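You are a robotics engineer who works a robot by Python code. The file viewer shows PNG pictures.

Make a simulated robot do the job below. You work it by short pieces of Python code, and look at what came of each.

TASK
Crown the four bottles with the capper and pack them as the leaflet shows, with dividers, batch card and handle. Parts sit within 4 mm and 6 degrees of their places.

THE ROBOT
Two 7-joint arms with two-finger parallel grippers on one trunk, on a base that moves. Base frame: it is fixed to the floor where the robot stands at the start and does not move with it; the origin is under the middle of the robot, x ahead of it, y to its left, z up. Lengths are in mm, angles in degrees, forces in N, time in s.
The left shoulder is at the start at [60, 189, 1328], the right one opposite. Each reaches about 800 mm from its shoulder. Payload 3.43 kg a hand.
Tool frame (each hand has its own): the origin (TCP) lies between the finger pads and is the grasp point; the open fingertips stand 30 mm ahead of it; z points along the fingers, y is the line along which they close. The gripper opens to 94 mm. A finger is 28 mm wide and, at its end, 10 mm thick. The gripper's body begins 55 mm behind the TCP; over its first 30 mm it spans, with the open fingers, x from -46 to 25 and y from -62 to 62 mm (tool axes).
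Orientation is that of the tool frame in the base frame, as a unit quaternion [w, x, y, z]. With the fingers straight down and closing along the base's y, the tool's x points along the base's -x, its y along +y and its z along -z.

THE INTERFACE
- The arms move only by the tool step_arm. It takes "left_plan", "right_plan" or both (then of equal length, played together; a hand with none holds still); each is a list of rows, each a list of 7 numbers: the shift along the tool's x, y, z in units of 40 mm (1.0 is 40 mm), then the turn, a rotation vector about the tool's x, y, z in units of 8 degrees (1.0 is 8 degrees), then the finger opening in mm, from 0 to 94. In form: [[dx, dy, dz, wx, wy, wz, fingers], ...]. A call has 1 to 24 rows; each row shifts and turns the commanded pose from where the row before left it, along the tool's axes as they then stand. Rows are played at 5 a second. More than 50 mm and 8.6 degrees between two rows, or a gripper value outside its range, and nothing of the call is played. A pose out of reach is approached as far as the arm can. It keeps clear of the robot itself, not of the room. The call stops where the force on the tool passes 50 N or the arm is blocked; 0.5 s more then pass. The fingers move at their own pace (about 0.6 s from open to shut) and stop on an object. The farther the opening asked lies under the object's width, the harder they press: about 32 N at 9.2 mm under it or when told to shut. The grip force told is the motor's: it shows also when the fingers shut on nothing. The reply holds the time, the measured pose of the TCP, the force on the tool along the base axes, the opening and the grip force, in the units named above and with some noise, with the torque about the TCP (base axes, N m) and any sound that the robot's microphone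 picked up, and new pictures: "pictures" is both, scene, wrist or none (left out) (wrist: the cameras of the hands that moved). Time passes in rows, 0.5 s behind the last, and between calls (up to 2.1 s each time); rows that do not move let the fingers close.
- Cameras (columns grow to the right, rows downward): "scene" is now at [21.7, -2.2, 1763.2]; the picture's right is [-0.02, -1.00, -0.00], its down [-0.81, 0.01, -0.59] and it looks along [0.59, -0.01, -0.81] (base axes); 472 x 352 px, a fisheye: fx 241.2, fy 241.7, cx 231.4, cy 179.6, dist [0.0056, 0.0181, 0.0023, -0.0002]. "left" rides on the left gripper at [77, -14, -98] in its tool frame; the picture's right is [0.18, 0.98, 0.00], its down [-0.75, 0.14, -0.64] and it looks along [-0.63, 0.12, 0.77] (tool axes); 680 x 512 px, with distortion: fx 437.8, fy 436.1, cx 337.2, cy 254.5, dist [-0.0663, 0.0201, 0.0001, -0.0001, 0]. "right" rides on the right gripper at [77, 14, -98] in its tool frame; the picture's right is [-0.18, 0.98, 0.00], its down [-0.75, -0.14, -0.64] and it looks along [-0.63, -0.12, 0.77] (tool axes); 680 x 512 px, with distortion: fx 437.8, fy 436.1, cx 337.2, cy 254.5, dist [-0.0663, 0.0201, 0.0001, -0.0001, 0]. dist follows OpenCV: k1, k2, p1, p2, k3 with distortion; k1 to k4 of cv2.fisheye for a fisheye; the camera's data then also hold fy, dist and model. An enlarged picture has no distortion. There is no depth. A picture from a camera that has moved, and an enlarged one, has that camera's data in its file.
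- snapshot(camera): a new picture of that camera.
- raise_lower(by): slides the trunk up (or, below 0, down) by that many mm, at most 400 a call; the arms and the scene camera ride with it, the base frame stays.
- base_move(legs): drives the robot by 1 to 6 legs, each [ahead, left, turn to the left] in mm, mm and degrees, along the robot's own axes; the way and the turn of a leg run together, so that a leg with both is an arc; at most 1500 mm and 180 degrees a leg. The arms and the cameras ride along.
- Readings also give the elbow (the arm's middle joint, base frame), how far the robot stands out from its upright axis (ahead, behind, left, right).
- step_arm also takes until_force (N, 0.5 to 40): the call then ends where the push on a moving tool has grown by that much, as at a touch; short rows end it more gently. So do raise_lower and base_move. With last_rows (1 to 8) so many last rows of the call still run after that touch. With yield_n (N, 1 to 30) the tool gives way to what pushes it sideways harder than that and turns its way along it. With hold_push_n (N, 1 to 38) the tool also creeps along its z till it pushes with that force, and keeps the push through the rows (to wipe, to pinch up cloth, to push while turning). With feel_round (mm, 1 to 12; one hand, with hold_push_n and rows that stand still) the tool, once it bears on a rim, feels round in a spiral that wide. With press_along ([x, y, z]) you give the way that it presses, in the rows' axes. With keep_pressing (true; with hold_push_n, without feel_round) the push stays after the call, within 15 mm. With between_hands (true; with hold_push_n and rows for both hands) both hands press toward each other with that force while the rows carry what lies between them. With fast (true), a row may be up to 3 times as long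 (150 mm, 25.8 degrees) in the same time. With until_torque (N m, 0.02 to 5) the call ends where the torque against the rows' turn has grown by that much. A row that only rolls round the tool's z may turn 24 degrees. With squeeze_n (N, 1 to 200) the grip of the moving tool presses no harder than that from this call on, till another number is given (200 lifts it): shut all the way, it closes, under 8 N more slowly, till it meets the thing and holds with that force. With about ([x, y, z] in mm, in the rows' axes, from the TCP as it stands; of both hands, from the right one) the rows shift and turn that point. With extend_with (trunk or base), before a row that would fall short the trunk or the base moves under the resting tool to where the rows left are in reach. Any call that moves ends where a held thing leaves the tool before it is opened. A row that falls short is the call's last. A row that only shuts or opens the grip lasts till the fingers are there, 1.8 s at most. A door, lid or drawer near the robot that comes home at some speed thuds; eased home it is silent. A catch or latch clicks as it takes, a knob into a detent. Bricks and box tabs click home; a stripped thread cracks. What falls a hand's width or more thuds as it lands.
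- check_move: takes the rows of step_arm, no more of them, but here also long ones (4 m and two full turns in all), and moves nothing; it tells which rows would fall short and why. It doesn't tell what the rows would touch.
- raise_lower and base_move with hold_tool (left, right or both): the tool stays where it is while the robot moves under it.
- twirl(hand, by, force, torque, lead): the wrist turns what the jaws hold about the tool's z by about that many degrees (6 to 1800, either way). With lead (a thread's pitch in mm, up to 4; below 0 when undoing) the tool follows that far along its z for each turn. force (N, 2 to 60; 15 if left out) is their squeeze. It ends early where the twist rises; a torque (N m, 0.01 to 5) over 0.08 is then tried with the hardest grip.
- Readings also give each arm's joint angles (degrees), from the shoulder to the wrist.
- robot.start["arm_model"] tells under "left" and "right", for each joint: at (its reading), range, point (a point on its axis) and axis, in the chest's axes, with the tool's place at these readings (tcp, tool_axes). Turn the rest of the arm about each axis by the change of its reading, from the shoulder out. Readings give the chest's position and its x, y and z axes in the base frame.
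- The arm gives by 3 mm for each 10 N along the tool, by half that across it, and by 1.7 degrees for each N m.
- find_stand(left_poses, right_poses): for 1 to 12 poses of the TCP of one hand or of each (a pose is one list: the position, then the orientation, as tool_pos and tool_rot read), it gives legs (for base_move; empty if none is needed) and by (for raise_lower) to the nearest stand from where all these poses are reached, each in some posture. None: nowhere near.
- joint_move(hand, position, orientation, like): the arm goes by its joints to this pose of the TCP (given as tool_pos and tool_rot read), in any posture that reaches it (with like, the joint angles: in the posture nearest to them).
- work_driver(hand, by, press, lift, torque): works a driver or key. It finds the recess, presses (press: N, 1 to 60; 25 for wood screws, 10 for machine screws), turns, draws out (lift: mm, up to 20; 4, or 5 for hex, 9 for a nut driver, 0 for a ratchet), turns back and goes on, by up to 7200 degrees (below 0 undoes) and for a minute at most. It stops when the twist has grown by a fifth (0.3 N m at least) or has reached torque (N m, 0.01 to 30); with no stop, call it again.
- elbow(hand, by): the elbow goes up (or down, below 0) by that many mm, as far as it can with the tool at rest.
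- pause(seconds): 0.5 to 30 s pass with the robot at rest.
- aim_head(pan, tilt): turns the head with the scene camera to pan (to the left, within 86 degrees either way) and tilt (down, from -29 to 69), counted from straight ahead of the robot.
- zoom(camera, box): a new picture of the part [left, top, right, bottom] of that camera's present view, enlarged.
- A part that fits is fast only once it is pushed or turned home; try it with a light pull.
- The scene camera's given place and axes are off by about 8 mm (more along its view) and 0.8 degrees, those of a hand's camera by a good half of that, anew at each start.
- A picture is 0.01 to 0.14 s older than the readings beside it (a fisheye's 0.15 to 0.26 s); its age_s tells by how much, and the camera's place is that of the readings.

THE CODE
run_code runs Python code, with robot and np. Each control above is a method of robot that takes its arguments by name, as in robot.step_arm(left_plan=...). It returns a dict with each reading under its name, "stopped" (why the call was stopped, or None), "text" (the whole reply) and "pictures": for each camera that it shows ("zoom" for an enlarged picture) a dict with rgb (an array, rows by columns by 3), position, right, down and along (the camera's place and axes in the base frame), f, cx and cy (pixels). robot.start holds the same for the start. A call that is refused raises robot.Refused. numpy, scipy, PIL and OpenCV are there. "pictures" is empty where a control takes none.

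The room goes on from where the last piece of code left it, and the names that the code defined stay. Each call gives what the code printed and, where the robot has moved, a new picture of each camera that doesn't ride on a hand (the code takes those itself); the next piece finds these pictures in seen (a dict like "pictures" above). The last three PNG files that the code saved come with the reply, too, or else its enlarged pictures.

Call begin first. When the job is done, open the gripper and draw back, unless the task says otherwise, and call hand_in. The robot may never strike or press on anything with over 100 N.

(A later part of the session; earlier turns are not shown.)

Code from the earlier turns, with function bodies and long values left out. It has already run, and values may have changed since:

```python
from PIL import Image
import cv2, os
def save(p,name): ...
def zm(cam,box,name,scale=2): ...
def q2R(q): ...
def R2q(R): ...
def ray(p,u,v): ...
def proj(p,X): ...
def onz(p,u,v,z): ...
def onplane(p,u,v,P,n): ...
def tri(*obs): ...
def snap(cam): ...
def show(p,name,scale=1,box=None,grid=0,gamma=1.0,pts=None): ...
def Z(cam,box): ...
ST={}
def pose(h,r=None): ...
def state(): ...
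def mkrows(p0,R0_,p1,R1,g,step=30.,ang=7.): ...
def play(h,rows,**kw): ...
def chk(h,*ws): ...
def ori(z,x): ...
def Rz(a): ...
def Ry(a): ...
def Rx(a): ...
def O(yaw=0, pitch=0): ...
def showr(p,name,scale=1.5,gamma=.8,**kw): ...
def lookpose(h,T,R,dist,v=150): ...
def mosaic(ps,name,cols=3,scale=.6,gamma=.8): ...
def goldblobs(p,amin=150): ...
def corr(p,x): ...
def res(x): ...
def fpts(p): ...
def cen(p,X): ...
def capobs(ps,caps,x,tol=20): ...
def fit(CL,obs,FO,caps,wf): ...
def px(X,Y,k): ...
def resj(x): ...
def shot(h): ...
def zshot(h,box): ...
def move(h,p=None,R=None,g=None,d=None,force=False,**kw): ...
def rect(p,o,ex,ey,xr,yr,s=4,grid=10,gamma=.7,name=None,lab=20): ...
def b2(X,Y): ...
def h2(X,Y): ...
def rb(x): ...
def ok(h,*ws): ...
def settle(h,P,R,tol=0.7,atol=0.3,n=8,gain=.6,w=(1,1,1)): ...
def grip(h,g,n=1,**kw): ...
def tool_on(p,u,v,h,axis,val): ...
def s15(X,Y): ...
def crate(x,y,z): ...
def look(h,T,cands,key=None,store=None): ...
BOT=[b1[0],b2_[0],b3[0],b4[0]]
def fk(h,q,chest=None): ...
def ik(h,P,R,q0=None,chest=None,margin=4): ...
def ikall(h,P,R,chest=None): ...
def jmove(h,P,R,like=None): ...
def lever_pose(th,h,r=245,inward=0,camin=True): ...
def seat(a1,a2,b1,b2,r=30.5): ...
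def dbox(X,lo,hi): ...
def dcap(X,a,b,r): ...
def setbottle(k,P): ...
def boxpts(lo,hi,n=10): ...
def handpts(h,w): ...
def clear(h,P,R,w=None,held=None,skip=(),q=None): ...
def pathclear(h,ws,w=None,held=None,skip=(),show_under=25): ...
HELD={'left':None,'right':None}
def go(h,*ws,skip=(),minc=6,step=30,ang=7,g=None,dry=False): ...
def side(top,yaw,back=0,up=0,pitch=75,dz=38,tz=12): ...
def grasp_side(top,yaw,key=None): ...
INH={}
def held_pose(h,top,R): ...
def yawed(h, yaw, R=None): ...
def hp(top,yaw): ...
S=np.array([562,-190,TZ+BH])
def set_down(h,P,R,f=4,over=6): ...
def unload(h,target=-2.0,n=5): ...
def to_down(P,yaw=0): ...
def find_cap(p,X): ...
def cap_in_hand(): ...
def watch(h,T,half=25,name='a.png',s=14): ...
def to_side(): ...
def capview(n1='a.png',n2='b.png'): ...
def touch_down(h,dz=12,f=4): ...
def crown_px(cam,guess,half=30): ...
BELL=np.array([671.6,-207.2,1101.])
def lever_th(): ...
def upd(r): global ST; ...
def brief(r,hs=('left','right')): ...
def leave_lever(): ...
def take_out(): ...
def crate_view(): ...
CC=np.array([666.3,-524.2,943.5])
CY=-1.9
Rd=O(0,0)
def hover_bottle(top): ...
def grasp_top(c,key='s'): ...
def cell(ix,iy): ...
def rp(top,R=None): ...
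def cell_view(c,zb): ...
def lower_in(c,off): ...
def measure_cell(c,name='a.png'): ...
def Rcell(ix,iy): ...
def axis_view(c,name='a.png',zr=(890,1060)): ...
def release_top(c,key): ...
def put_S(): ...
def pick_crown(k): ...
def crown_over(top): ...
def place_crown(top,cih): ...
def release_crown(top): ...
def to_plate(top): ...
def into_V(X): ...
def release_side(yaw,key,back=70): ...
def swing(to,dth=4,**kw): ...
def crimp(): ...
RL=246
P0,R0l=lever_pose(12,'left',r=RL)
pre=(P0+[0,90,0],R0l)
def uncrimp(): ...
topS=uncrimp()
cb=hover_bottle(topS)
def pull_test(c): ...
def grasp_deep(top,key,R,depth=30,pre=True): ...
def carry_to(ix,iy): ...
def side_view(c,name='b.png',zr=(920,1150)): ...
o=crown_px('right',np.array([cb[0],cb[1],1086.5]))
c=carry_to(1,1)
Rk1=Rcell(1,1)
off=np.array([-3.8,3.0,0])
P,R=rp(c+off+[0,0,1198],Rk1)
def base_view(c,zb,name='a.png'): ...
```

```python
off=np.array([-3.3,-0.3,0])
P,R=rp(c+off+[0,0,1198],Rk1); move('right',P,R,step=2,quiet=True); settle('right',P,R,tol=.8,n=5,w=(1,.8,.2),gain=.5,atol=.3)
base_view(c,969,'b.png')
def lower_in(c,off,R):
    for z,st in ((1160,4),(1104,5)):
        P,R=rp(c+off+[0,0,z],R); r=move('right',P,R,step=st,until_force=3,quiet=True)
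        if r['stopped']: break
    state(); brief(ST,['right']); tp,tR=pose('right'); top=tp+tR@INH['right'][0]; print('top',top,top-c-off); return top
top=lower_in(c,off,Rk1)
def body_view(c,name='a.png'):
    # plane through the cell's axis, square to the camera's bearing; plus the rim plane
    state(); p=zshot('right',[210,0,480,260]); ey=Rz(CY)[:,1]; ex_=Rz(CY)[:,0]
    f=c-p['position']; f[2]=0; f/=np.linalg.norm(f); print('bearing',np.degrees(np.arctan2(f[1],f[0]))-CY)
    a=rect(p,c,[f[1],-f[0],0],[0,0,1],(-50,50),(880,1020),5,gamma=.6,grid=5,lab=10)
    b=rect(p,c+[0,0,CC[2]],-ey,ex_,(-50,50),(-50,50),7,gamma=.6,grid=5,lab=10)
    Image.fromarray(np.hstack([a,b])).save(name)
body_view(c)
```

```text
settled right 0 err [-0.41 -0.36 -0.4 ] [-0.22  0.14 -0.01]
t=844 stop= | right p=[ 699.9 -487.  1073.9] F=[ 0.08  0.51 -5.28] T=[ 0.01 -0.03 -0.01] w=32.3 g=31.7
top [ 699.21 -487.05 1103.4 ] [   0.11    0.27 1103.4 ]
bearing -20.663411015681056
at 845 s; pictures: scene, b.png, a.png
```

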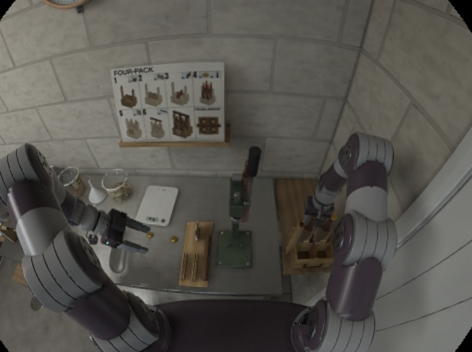

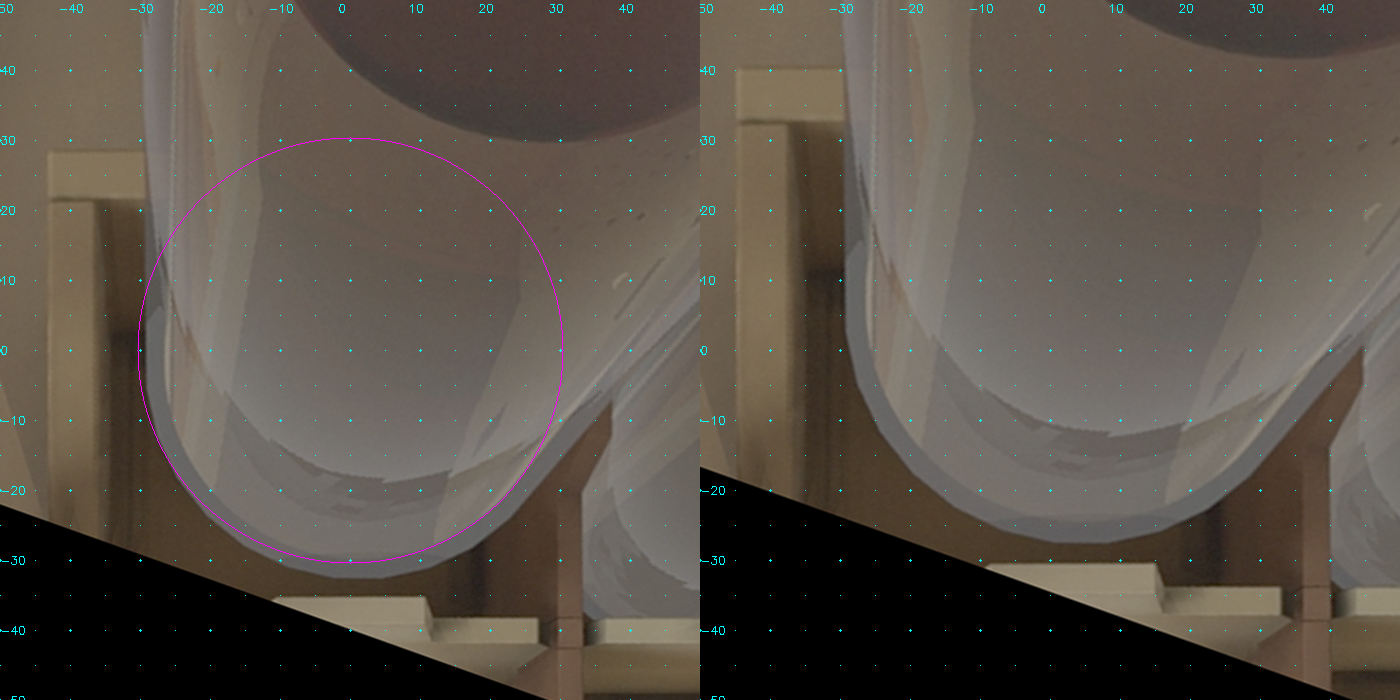

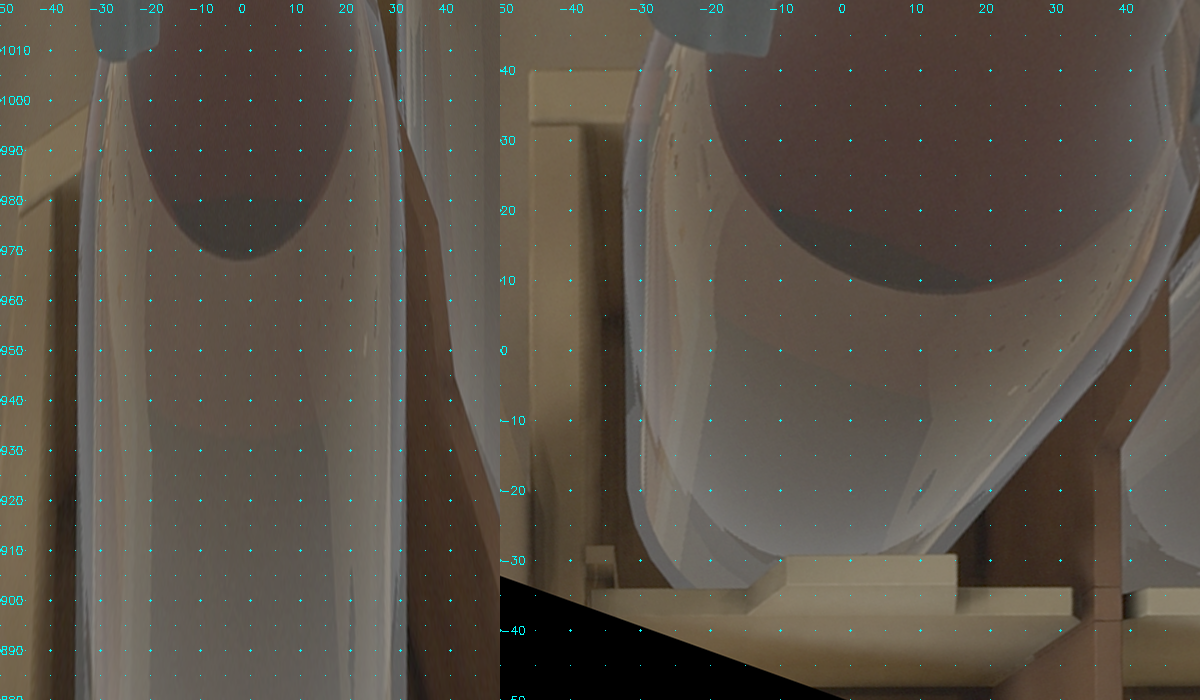

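```python
touch_down('right',dz=12); grip('right',38,5); body_view(c,'b.png')
release_top(c,'c1'); measure_cell(c)
```

```text
t=847 stop=stopped in row 8 (right hand): the force on the tool changed by as muc | right p=[ 699.3 -487.  1067.6] F=[ 0.1 -0.6 -3. ] T=[ 0.01 -0.03  0.  ] w=32.6 g=32.0
touch True [ 699.3 -487.  1067.6] [0.08, 0.37, -3.17]
bearing -21.459855264301805
right clear {} 
  at [ 663.7 -519.  1199.3] [20.5, 36.2, 2.5, 107.4, 0.0, 33.8, -19.0]
right area 1.09
crown in carrier [32.64 40.15]
at 856 s; pictures: scene, b.png, a.png
```

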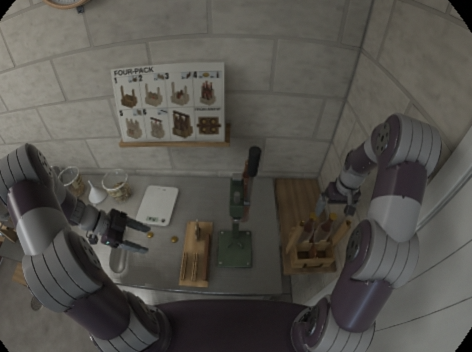

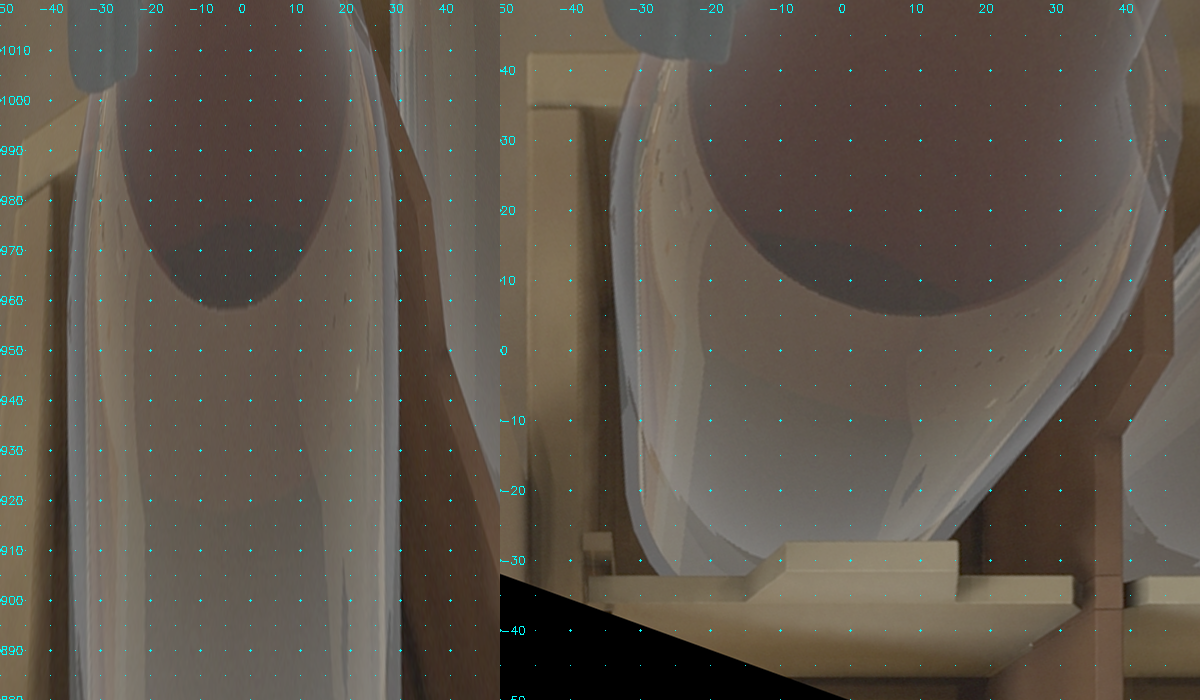

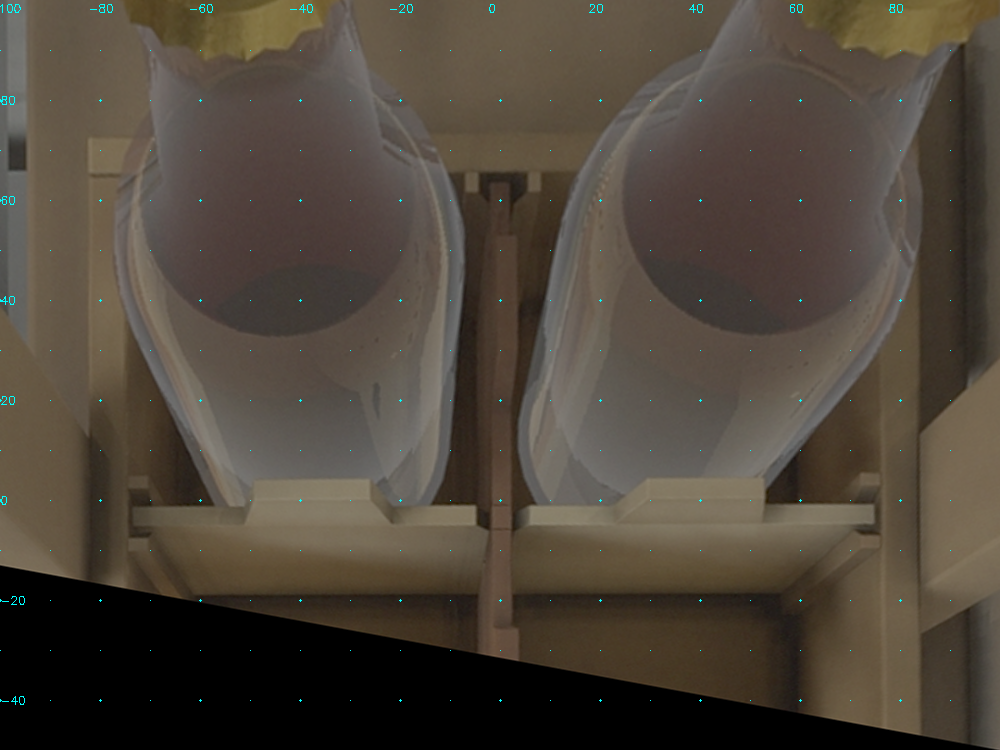

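```python
go('right',([590,-480,1210],O(20,5)),([560,-420,1220],O(70,25)),g=94)
print(ST['chest position'])
for cz in (1385,1300,1230):
    for b,y in ((BOT[3],-85),(BOT[3],-80),(BOT[2],-45),(BOT[2],-38)):
        P,R=side(b,y); q,e=ik('left',P,R,[-5,70,10,60,-90,-60,50],[231,-190,cz],margin=2); print(cz,y,q.round(0),round(e,1),{k:round(v) for k,v in clear('left',P,R,58,skip=('bb3','bn3','bb2','bn2')).items() if v<40})
```

```text
right clear {} 
  at [ 561.  -423.2 1217.5] [26.9, 9.5, 27.1, 123.9, 49.8, 33.0, -142.5]
[231.2, -188.6, 1383.5]
1385 -85 [ -3. 117. -12.  20. -98. -73.  57.] 7.2 {'column': 14}
1385 -80 [ -4. 106.  -3.  30. -92. -70.  48.] 0.0 {'column': 8}
1385 -45 [-12. 117. -12.  20. -64. -33.  50.] 18.7 {}
1385 -38 [-14. 117. -12.  20. -53. -28.  43.] 9.1 {'column': 32, 'head': 38}
1300 -85 [ -3.  87.   4.  43. -95. -74.  48.] 0.0 {'column': 14}
1300 -80 [ -4.  81.   8.  50. -89. -70.  42.] 0.0 {'column': 8}
1300 -45 [-11.  92.   2.  34. -61. -38.  45.] 0.0 {}
1300 -38 [-14.  86.   8.  39. -43. -35.  31.] 0.0 {'column': 32, 'head': 38}
1230 -85 [ -3.  74.   6.  53. -95. -74.  49.] 0.0 {'column': 14}
1230 -80 [ -4.  69.  10.  59. -90. -70.  44.] 0.0 {'column': 8}
1230 -45 [-11.  77.   7.  46. -60. -38.  44.] 0.0 {}
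1230 -38 [-14.  72.  11.  49. -44. -34.  32.] 0.0 {'column': 32, 'head': 38}
at 860 s; pictures: scene
```

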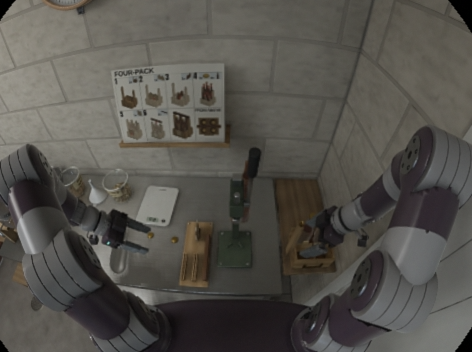

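```python
r=upd(robot.raise_lower(by=-100,hold_tool='both')); brief(r); print(r['chest position'])
go('left',([700,20,1140],O(-80,65)),([830,-60,1080],O(-88,75)),side(BOT[3],-88,90),g=58)
state(); p=shot('left'); show(p,'a.png',1.5,box=(100,0,600,370),gamma=.7,pts=[BOT[3],BOT[3]-[0,0,38],BOT[3]-[0,0,82]])
```

```text
t=863 stop= | left p=[ 558.    78.3 1201.7] F=[ 0.  -1.  -0.1] T=[0.03 0.01 0.03] w=58.2 g=0.0 | right p=[ 560.9 -420.8 1218. ] F=[ 0.3  0.5 -0.3] T=[0.05 0.02 0.01] w=94.1 g=0.1
[230.0, -189.7, 1285.1]
left clear {} 
  at [ 839.2 -141.4 1053.5] [6.3, 84.2, 8.7, 38.2, -103.8, -82.9, 49.3]
at 868 s; pictures: scene, a.png
```

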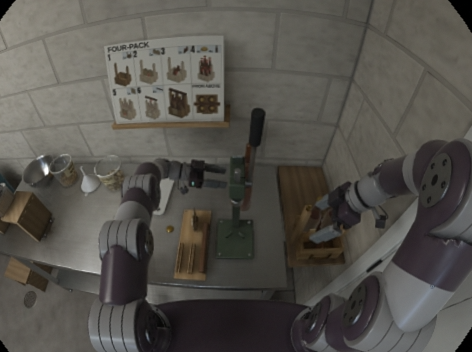

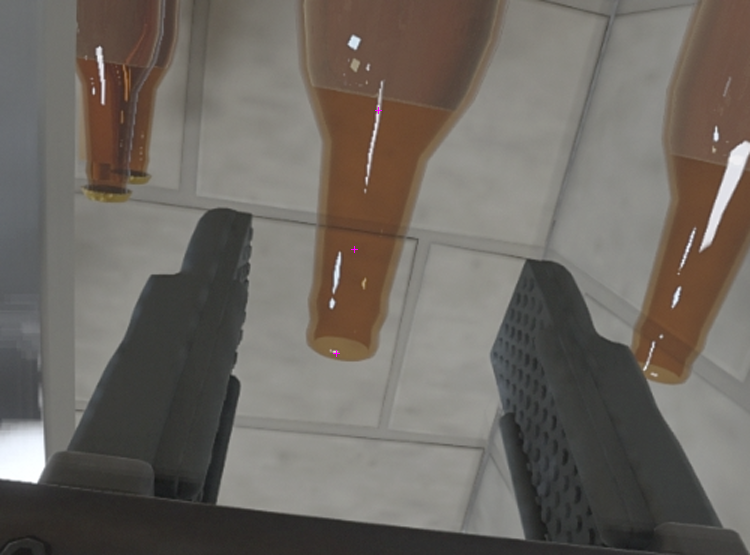

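```python
grasp_side(BOT[3]+[1.3,0,-1],-88,3)
move('left',d=[0,0,20],step=6,quiet=True); state(); brief(ST,['left'])
ws=[hp([850,-150,1115],-88),hp([840,-120,1195],-85),hp([720,-95,1195],-85),hp([570,-140,1195],-88),hp(S+[0,0,107],-88),hp(S+[0,0,8],-88)]
go('left',*ws,dry=True,skip=('table',))
```

```text
left clear {'column': 18} 
  at [ 843.8 -232.  1054.5] [-3.1, 86.6, 6.9, 35.7, -98.4, -76.9, 52.5]
settled left 0 err [-0.29 -0.68  0.98] [-0.4   0.11 -0.25]
t=871 stop= | left p=[ 844.3 -231.9 1054.4] F=[-0.25 -0.02  0.58] T=[-0.08 -0.03 -0.01] w=31.2 g=31.9
top in tool [-35.68   0.06   2.08]
t=873 stop= | left p=[ 844.1 -231.3 1073.6] F=[ 0.04  0.48 -5.35] T=[0.09 0.01 0.03] w=31.2 g=31.8
left clear {'plate': 17}
at 873 s; pictures: scene
```

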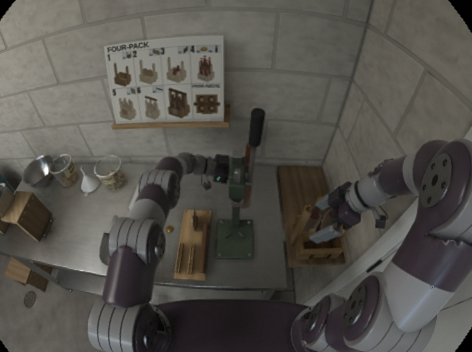

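```python
go('left',*ws,step=15,ang=4,skip=('table',))
topS=put_S()
r=upd(robot.raise_lower(by=100,hold_tool='both')); brief(r); print(r['chest position'])
pick_crown(2); crown_over(topS+[0,3,0])
```

```text
left clear {'plate': 17} 
  at [ 561.7 -180.2 1062.7] [4.4, 36.6, 50.3, 98.4, -91.1, -75.3, -5.9]
t=888 stop=stopped in row 9 (left hand): the force on the tool changed by as much | left p=[ 563.3 -179.6 1055.6] F=[-0.9 -0.7 -5. ] T=[0.05 0.01 0.02] w=31.2 g=32.0
touch True [ 563.2 -179.7 1055.8] [-0.12, -0.01, -5.0]
top [ 562.64 -190.23 1087.23]
>> right hand out of reach, approached as far as the arm can: row 1
t=897 stop= | left p=[ 556.7  -88.1 1052.9] F=[-0.1 -0.1  0.6] T=[-0.01 -0.01  0.02] w=58.2 g=0.1 | right p=[ 560.2 -421.  1217.8] F=[-0.5 -1.3  1.1] T=[ 0.03 -0.01 -0.01] w=94.1 g=0.0
[230.0, -189.2, 1367.8]
left clear {} 
  at [ 640.9   76.9 1178.5] [35.8, 12.5, 49.6, 115.8, -56.7, -53.9, 2.2]
left None [ 619.7  113.6 1129.9] [19.8, 27.3, 27.3, 105.3, 0.4, 20.0, -19.9]
left clear {} 
  at [727.   57.4 937.6] [7.7, 70.7, 22.0, 66.0, -0.9, 21.1, -7.1]
[726.51  57.5  861.82] 0.9888086853670068
settled left 1 err [-0.51  0.7  -0.2 ] [-0.11  0.11  0.  ]
t=910 stop=stopped in row 7 (left hand): the force on the tool changed by as much | left p=[724.9  56.9 890.5] F=[ 0.3 -0.6 -0.4] T=[-0.01  0.01 -0.01] w=46.2 g=0.0
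t=910 stop= | left p=[724.8  56.9 890.5] F=[0.41 0.36 0.42] T=[0.01 0.02 0.  ] w=46.2 g=0.1
t=913 stop= | left p=[725.2  56.6 890.6] F=[-0.08 -0.18  0.23] T=[ 0.   -0.01 -0.01] w=33.5 g=16.4
t=915 stop= | left p=[728.   56.4 928.6] F=[-0.33  0.46  0.01] T=[-0.03 -0.01 -0.02] w=33.5 g=15.8
left clear {} 
  at [ 565.2 -186.8 1171.5] [-33.5, 17.7, 28.4, 109.7, 0.7, 24.1, -11.5]
at 921 s; pictures: scene, a.png
```

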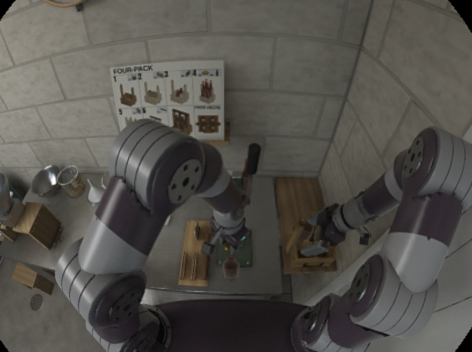

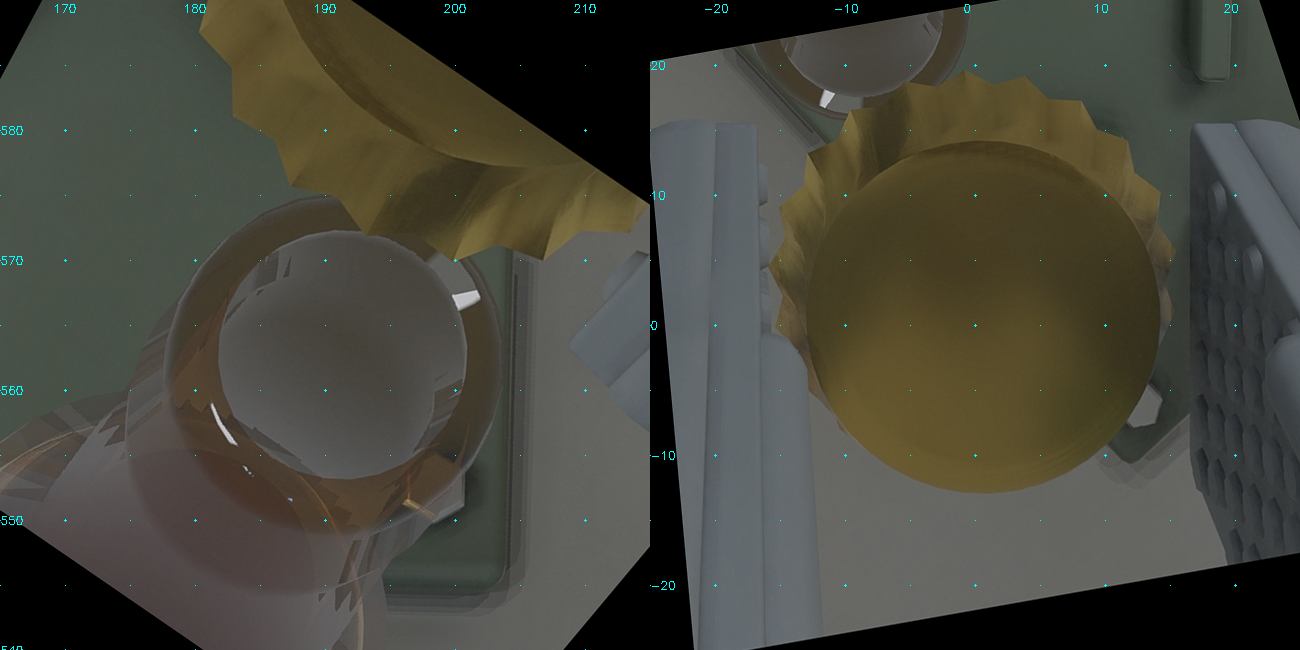

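```python
topS=np.array([562.7,-191.4,1088.5]); setbottle('s',topS)
d=place_crown(topS,(0.6,0.8))
```

```text
right clear {} 
  at [ 548.6 -326.6 1161.9] [13.9, 12.6, 42.1, 115.0, 62.8, 38.3, -163.9]
settled left 1 err [ 0.38 -0.45 -1.  ] [-0.17  0.19 -0.03]
t=927 stop=stopped in row 6 (left hand): the force on the tool changed by as much | left p=[ 562.5 -192.5 1117.7] F=[0.1 0.8 0.5] T=[ 0.04  0.03 -0.02] w=33.5 g=16.0
[ 0.18 -0.25 -5.7 ] [-0.18, -0.38, 0.32]
at 928 s; pictures: scene, a.png
```

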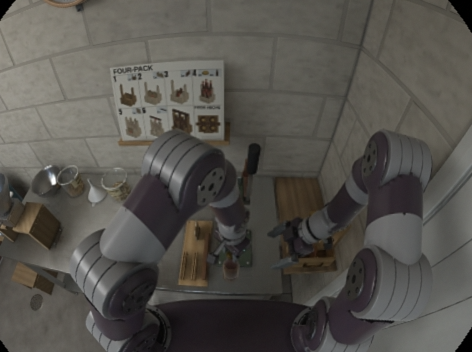

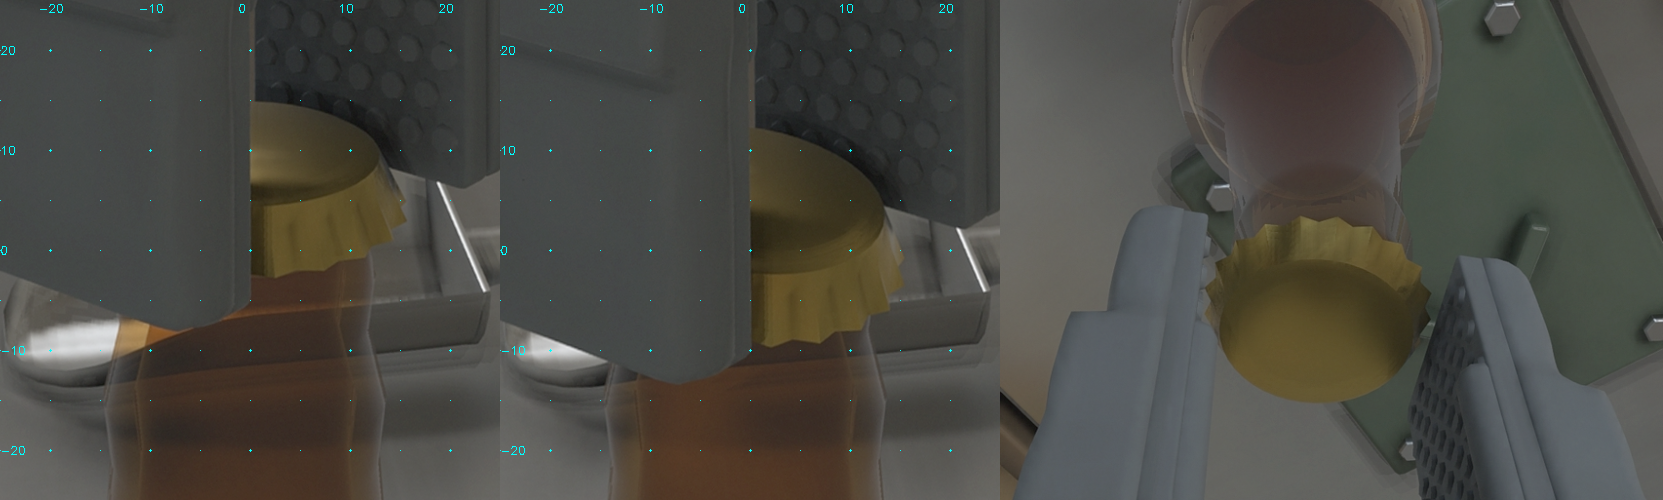

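```python
move('left',d=[-0.5,2.0,0.3],quiet=True); state(); print(pose('left')[0])
touch_down('left',dz=8,f=3)
b=watch('right',topS,name=None,s=10); p=zshot('left',[250,60,470,270])
Image.fromarray(np.hstack([b,cv2.resize((255*(p['rgb']/255.)**.7).astype(np.uint8),(663,500))])).save('a.png')
```

```text
[ 563.1 -190.3 1119.1]
t=930 stop=stopped in row 6 (left hand): the force on the tool changed by as much | left p=[ 562.5 -191.2 1114.8] F=[-0.3 -0.7  0.2] T=[ 0.    0.01 -0.01] w=33.5 g=15.7
touch True [ 562.6 -191.2 1114.9] [-0.17, -0.37, -0.21]
at 931 s; pictures: scene, a.png
```

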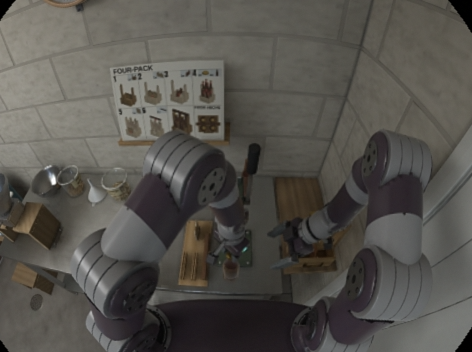

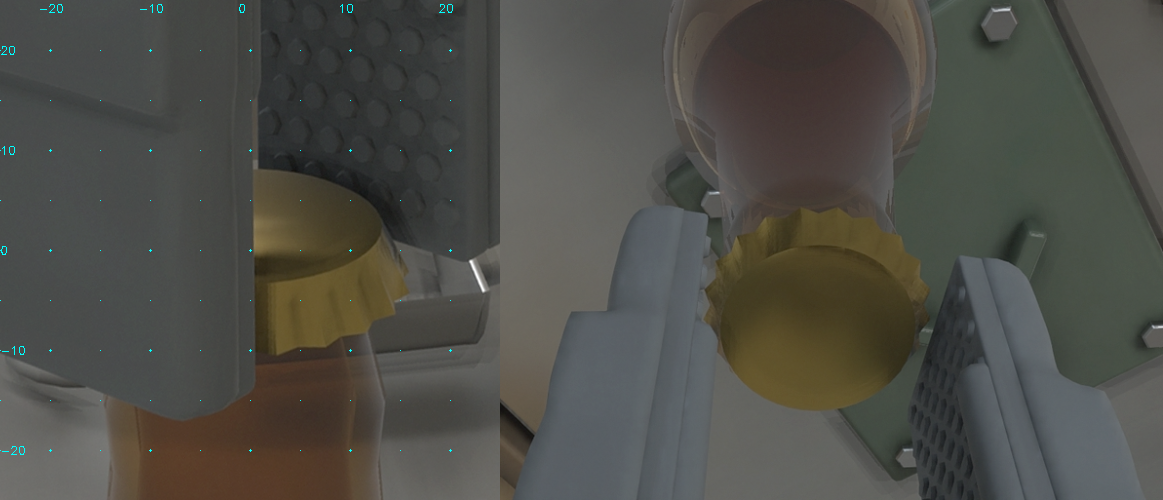

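```python
Image.fromarray(release_crown(topS)).save('a.png')
```

```text
at 934 s; pictures: scene, a.png
```

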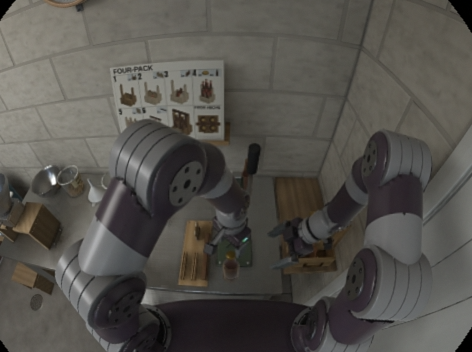

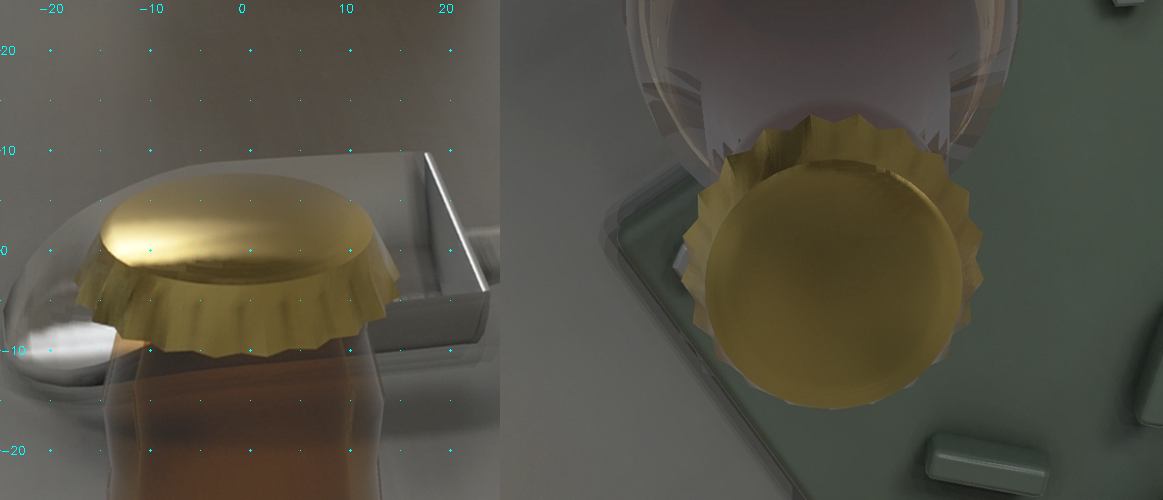

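```python
X=to_plate(topS)
assert np.linalg.norm(X[:2]-(BELL[:2]+[-15,0]))<7 and abs(X[2]-1097)<2.5
into_V(X)
```

```text
left clear {} 
  at [ 620.8  110.2 1175.2] [19.1, 16.5, 29.6, 109.3, 0.2, 19.3, -3.9]
left None [ 700.6   99.5 1199.5] [17.3, 18.9, 47.6, 115.5, -7.1, -66.7, -0.2]
left clear {} 
  at [ 559.9 -102.2 1054.9] [20.6, 57.8, 46.9, 82.6, -106.3, -72.3, -7.7]
right clear {} 
  at [ 585.3 -390.3 1175.4] [22.3, 10.4, 39.3, 114.2, 62.8, 34.3, -150.6]
left clear {} 
  at [ 562.3 -177.7 1051.9] [4.9, 57.5, 49.3, 83.2, -89.5, -74.8, -10.6]
settled left 3 err [-0.6   0.72  1.09] [ 0.11  0.04 -0.09]
t=951 stop= | left p=[ 563.  -179.1 1055.6] F=[-0.5   0.28  1.76] T=[ 0.03 -0.08  0.03] w=31.7 g=32.2
top in tool [-34.95  -0.69   3.45]
left clear {'bell': 18} 
  at [ 656.4 -193.8 1073.8] [0.9, 60.3, 38.3, 74.2, -90.8, -74.8, 7.3]
t=958 stop=stopped in row 7 (left hand): the force on the tool changed by as much | left p=[ 658.5 -196.7 1066.5] F=[ 0.5 -1.  -5.5] T=[ 0.04 -0.07  0.  ] w=31.7 g=31.8
touch True [ 658.3 -196.8 1066.5] [-0.05, -0.27, -4.83]
right area 0.93
scene area 1.04
(array([ 657.04, -207.06, 1098.2 ]), [1.1, 1.1]) [ 655.97 -209.16 1099.68]
left clear {} 
  at [ 656.7 -195.3 1066.2] [0.9, 61.8, 38.2, 73.0, -90.2, -74.9, 6.8]
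settled left 0 err [0.07 0.68 0.09] [ 0.   -0.23  0.22]
t=964 stop= | left p=[ 657.  -195.  1066.5] F=[0.19 0.06 0.02] T=[ 0.03 -0.15 -0.01] w=31.6 g=31.8
top in tool [-36.58  -0.24   3.13]
settled left 0 err [ 0.17 -0.26 -0.8 ] [0.11 0.24 0.22]
[-0.23  0.64  1.8 ]
t=968 stop= | left p=[ 670.9 -194.  1069.8] F=[-0.16  0.4  -5.21] T=[0.14 0.1  0.  ] w=31.6 g=31.7
t=969 stop=stopped in row 5 (left hand): the force on the tool changed by as much | left p=[ 671.8 -195.7 1067.2] F=[ 0.3  0.2 -5. ] T=[ 0.06 -0.01 -0.02] w=31.6 g=31.5
touch True [ 671.6 -195.8 1067.2] [-0.28, 0.39, -4.83]
z vs grasp 0.7000000000000455
at 975 s; pictures: scene, a.png, b.png
```

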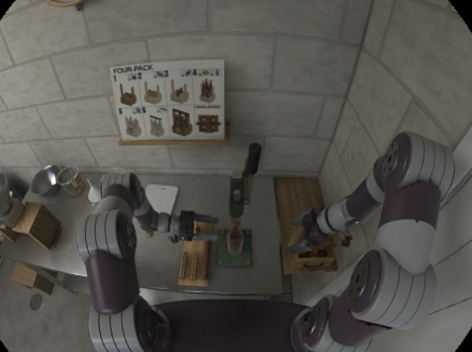

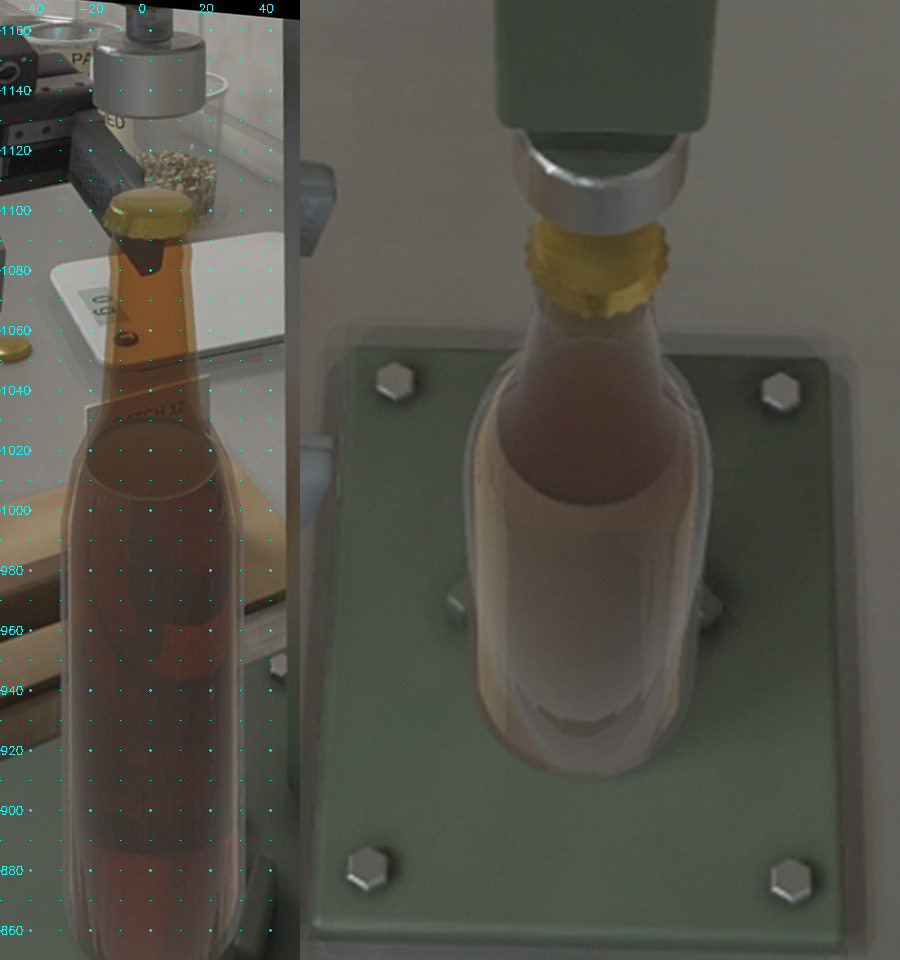

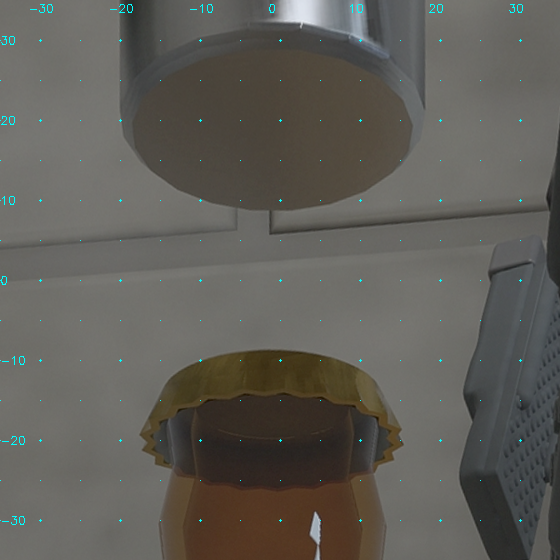

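```python
print(ST['chest position'])
if ST['chest position'][2]<1380: upd(robot.raise_lower(by=1385-ST['chest position'][2])); print(ST['chest position'])
setbottle('s',BELL)
o,t=ok('left',([620,-80,1200],O(-88,80)),pre,(P0,R0l),*[lever_pose(t,'left',r=RL) for t in range(22,103,10)]); print(t); assert o
print(crimp())
```

```text
[231.6, -189.0, 1371.3]
[230.6, -189.3, 1384.1]
every row is in reach
left clear {} 
  at [ 641.1 -152.1 1432.6] [8.9, 14.1, 28.7, 101.4, -98.3, -95.9, 23.0]
left clear {} 
  at [ 638.6 -241.8 1429.4] [-5.5, 13.8, 29.1, 102.2, -86.6, -87.8, 22.9]
th 45.1  Ft 1.2 Fr -0.1 Fy 0.4 w 38.2 g 1.1 
th 86.2  Ft 3.0 Fr -0.7 Fy 0.5 w 38.4 g 1.5 
th 92.5  Ft 7.3 Fr -0.3 Fy -0.9 w 39.1 g 3.9 stopped in row 9 (left hand): the force on the tool changed by as much as was asked; the c
th 93.3  Ft 14.2 Fr -2.8 Fy -2.4 w 40.2 g 6.9 
th 94.0  Ft 21.0 Fr -4.1 Fy -0.8 w 41.4 g 10.5 
th 94.6  Ft 26.7 Fr -6.1 Fy 1.5 w 42.6 g 13.4 
th 95.0  Ft 30.0 Fr -7.4 Fy 3.0 w 42.9 g 15.2 
>> heard: snap
th 92.9  Ft 16.8 Fr -0.5 Fy 1.2 w 51.2 g 9.7 stopped in row 2 (left hand): the force on the tool passed its limit at 65 N (the readings
True
at 1007 s; hardest force stop 65 N; pictures: scene, a.png
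```

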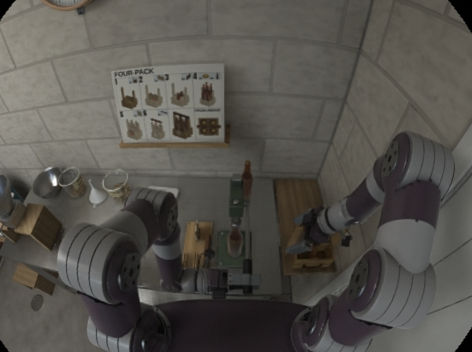

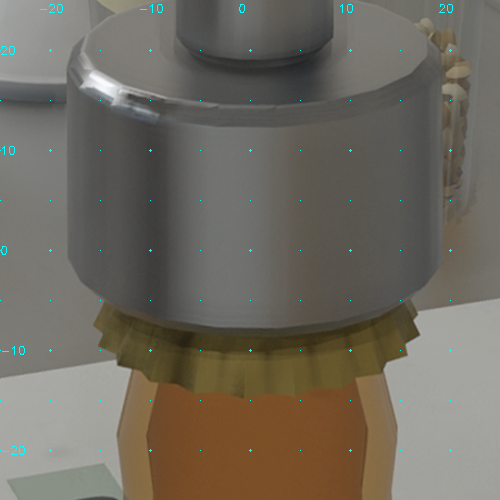

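```python
topS=uncrimp()
def pack_prep(topS,ix,iy):
    go('right',([560,-420,1200],O(20,10)))
    cb=hover_bottle(topS); assert pull_test(cb)
    move('right',d=[0,0,38],step=10,quiet=True); state(); o=crown_px('right',np.array([cb[0],cb[1],1086.5])); cb=onz(*o,1086.5); print(cb)
    move('right',[cb[0],cb[1]-.8,1125],Rd,quiet=True)
    grasp_deep([cb[0],cb[1]-.8,1088.5],'s',Rd,pre=False)
    move('right',d=[0,0,12],step=3,quiet=True)
    c=carry_to(ix,iy); base_view(c,971); return c
c=pack_prep(topS,-1,-1)
```

```text
th 85.2  Ft 2.3 Fr 0.8 Fy 0.5 w 38.4 g 1.4 
th 12.0  Ft 0.1 Fr -0.1 Fy 0.1 w 38.1 g 0.1 
left clear {} 
  at [ 639.2 -151.4 1428. ] [9.2, 14.8, 28.2, 102.4, -98.4, -96.0, 22.1]
left clear {} 
  at [ 666.3 -115.3 1067.9] [13.0, 67.1, 34.4, 68.3, -103.3, -77.3, 10.6]
left clear {'column': 11} 
  at [ 673.1 -194.1 1065.5] [0.9, 67.2, 35.0, 67.9, -91.3, -75.1, 9.9]
settled left 2 err [-0.3  -0.58  0.69] [ 0.4  -0.02 -0.04]
t=1025 stop= | left p=[ 670.5 -196.4 1067.4] F=[-0.01 -0.14 -0.12] T=[-0.01 -0.07  0.02] w=31.4 g=32.2
top in tool [-35.27   0.71   1.59]
left clear {'bell': 18} 
  at [ 561.  -179.  1058.5] [4.7, 59.0, 49.0, 82.4, -89.4, -74.7, -11.2]
t=1031 stop=stopped in row 5 (left hand): the force on the tool changed by as much | left p=[ 561.8 -179.9 1055.4] F=[ 0.2 -0.6 -4.8] T=[ 0.07 -0.01  0.01] w=31.4 g=32.7
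touch True [ 561.6 -179.9 1055.6] [0.29, 0.11, -5.01]
top [ 562.75 -188.74 1088.52]
left clear {} 
  at [ 560.4   78.4 1199.6] [41.6, 23.8, 33.6, 103.0, -137.7, -58.5, 18.2]
right clear {} 
  at [ 559.2 -421.1 1199.4] [12.9, 18.9, 8.1, 141.4, 58.8, 6.3, -91.1]
right clear {'lever': 24} 
  at [ 562.2 -189.7 1180.5] [-34.8, 38.2, -9.5, 131.0, 0.3, 20.3, 34.3]
right area 1.08
right clear {} 
  at [ 563.8 -187.7 1141.5] [-34.9, 43.7, -6.7, 129.0, 0.8, 13.8, 33.9]
right area 1.09
[ 562.54 -188.84 1086.5 ] [ 563.85 -187.12 1086.5 ] (array([ 559.44, -187.14, 1094.58]), [1.0, 1.0])
right clear {} 
  at [ 561.9 -187.4 1100.8] [-35.1, 49.7, -4.1, 126.0, 1.1, 8.5, 34.2]
settled right 3 err [-0.15 -0.48 -1.7 ] [-0.11  0.34  0.  ]
PULL TEST
t=1053 stop= | right p=[ 563.2 -188.7 1107. ] F=[-0.22 -0.11 -5.01] T=[ 0.03 -0.01  0.06] w=33.2 g=31.8
t=1055 stop=stopped in row 7 (right hand): the force on the tool changed by as muc | right p=[ 564.4 -188.3 1098.9] F=[-0.9 -1.  -3.2] T=[-0.03  0.01  0.04] w=33.2 g=31.5
touch True [ 564.3 -188.3 1098.9] [-0.4, -0.38, -4.0]
right area 1.07
[ 565.39 -188.2  1086.5 ]
{}
settled right 4 err [-0.79 -0.1  -0.3 ] [ 0.11 -0.11  0.11]
t=1068 stop= | right p=[ 564.8 -189.6 1058.4] F=[-0.15 -0.44 -0.03] T=[-0.17 -0.04  0.01] w=33.1 g=32.0
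[ -0.53   0.   -30.1 ]
right clear {'bbc0': 8, 'rwall': 13, 'crate': 13, 'postR': 17, 'bnc0': 22} 
  at [ 629.1 -561.1 1177.2] [28.1, 40.8, -3.4, 115.3, 0.2, 27.2, -17.2]
settled right 3 err [ 0.62 -0.13 -0.3 ] [-0.01 -0.11  0.23]
t=1081 stop= | right p=[ 630.2 -561.3 1169.6] F=[ 0.08  0.16 -4.99] T=[ 0.01 -0.01  0.01] w=32.7 g=31.8
at 1081 s; pictures: scene, a.png
```

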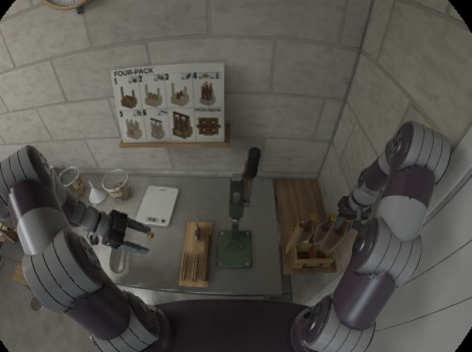

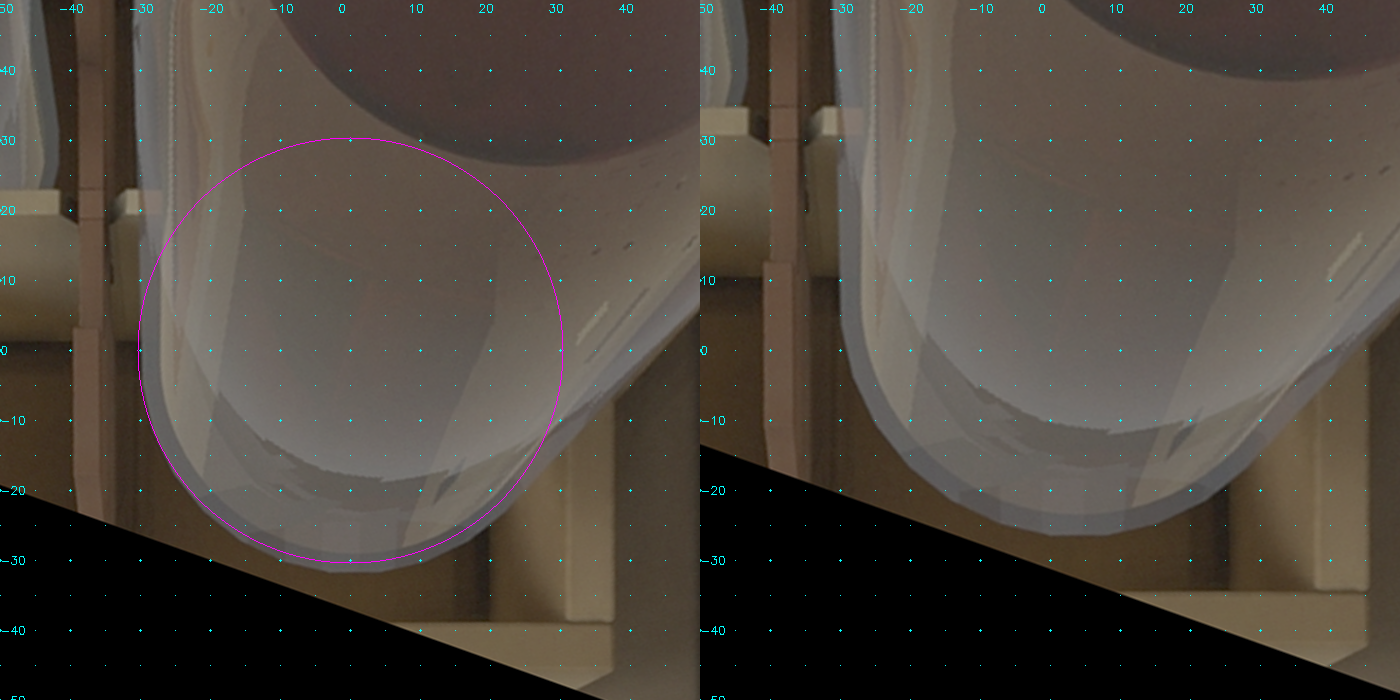

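```python
Rk1=Rcell(-1,-1); off=np.array([0.5,0,0])
top=lower_in(c,off,Rk1); body_view(c)
```

```text
t=1087 stop= | right p=[ 631.2 -561.8 1072.6] F=[-0.03  0.   -5.08] T=[ 0.05 -0.02 -0.02] w=32.7 g=31.8
top [ 632.02 -561.93 1102.7 ] [   1.32   -0.56 1102.7 ]
bearing -23.099371384719365
at 1088 s; pictures: scene, a.png
```

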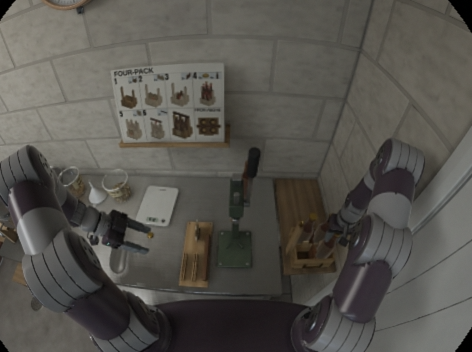

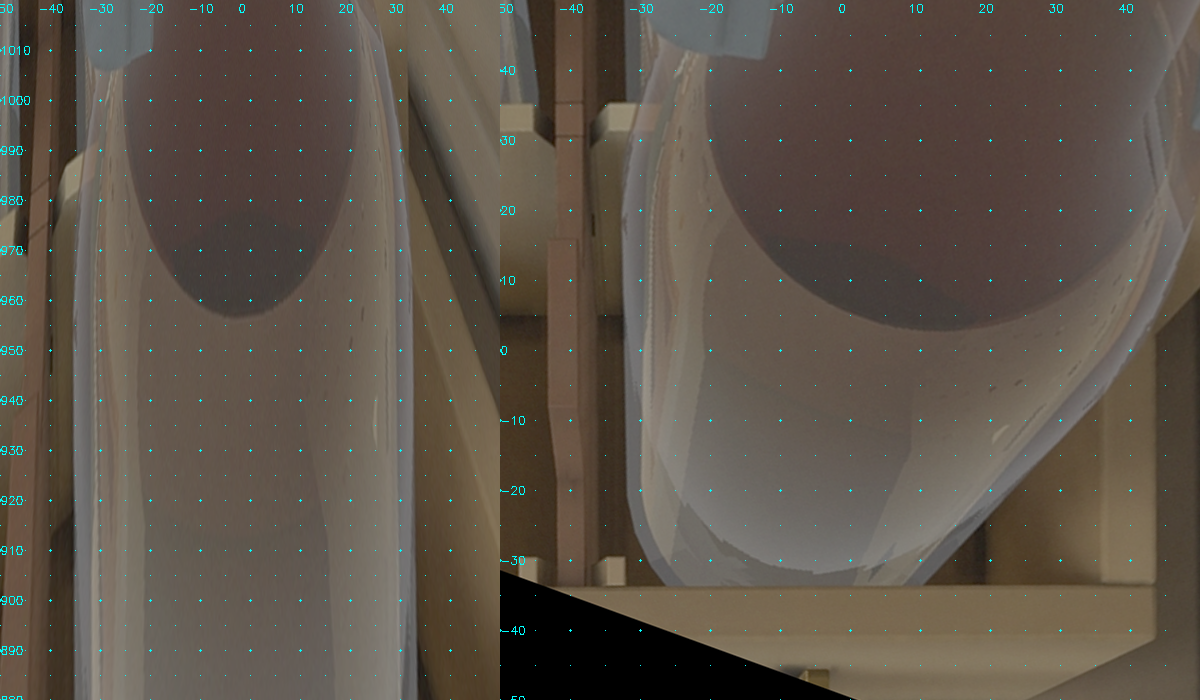

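```python
touch_down('right',dz=12); grip('right',38,5); body_view(c,'b.png')
release_top(c,'c2'); measure_cell(c)
go('right',([590,-480,1210],O(20,5)),([570,-420,1200],O(60,20)),g=94)
r=upd(robot.raise_lower(by=-110,hold_tool='both')); print(r['chest position'])
go('left',([700,20,1140],O(-60,65)),([820,-90,1090],O(-43,75)),side(BOT[2],-43,90),g=58)
state(); p=shot('left'); show(p,'c.png',1.5,box=(100,0,600,370),gamma=.7,pts=[BOT[2],BOT[2]-[0,0,38],BOT[2]-[0,0,82]])
```

```text
t=1090 stop=stopped in row 7 (right hand): the force on the tool changed by as muc | right p=[ 631.2 -561.8 1066.3] F=[ 0.   0.1 -3.7] T=[0.02 0.02 0.03] w=32.7 g=32.0
touch True [ 631.1 -561.7 1066.3] [-0.72, 0.57, -3.36]
bearing -22.383475711895784
right clear {'rwall': 21} 
  at [ 595.4 -520.8 1200.6] [24.6, 30.5, 0.6, 124.4, -0.1, 24.3, -22.7]
right area 1.09
crown in carrier [-37.79 -36.53]
right clear {} 
  at [ 569.5 -421.2 1199.1] [22.7, 12.0, 26.8, 126.0, 59.6, 23.3, -139.7]
[231.2, -190.0, 1280.5]
left clear {} 
  at [ 901.1 -190.5 1052.8] [-6.5, 59.1, 31.5, 57.9, -46.9, -51.4, 23.3]
at 1114 s; pictures: scene, b.png, a.png, c.png
```

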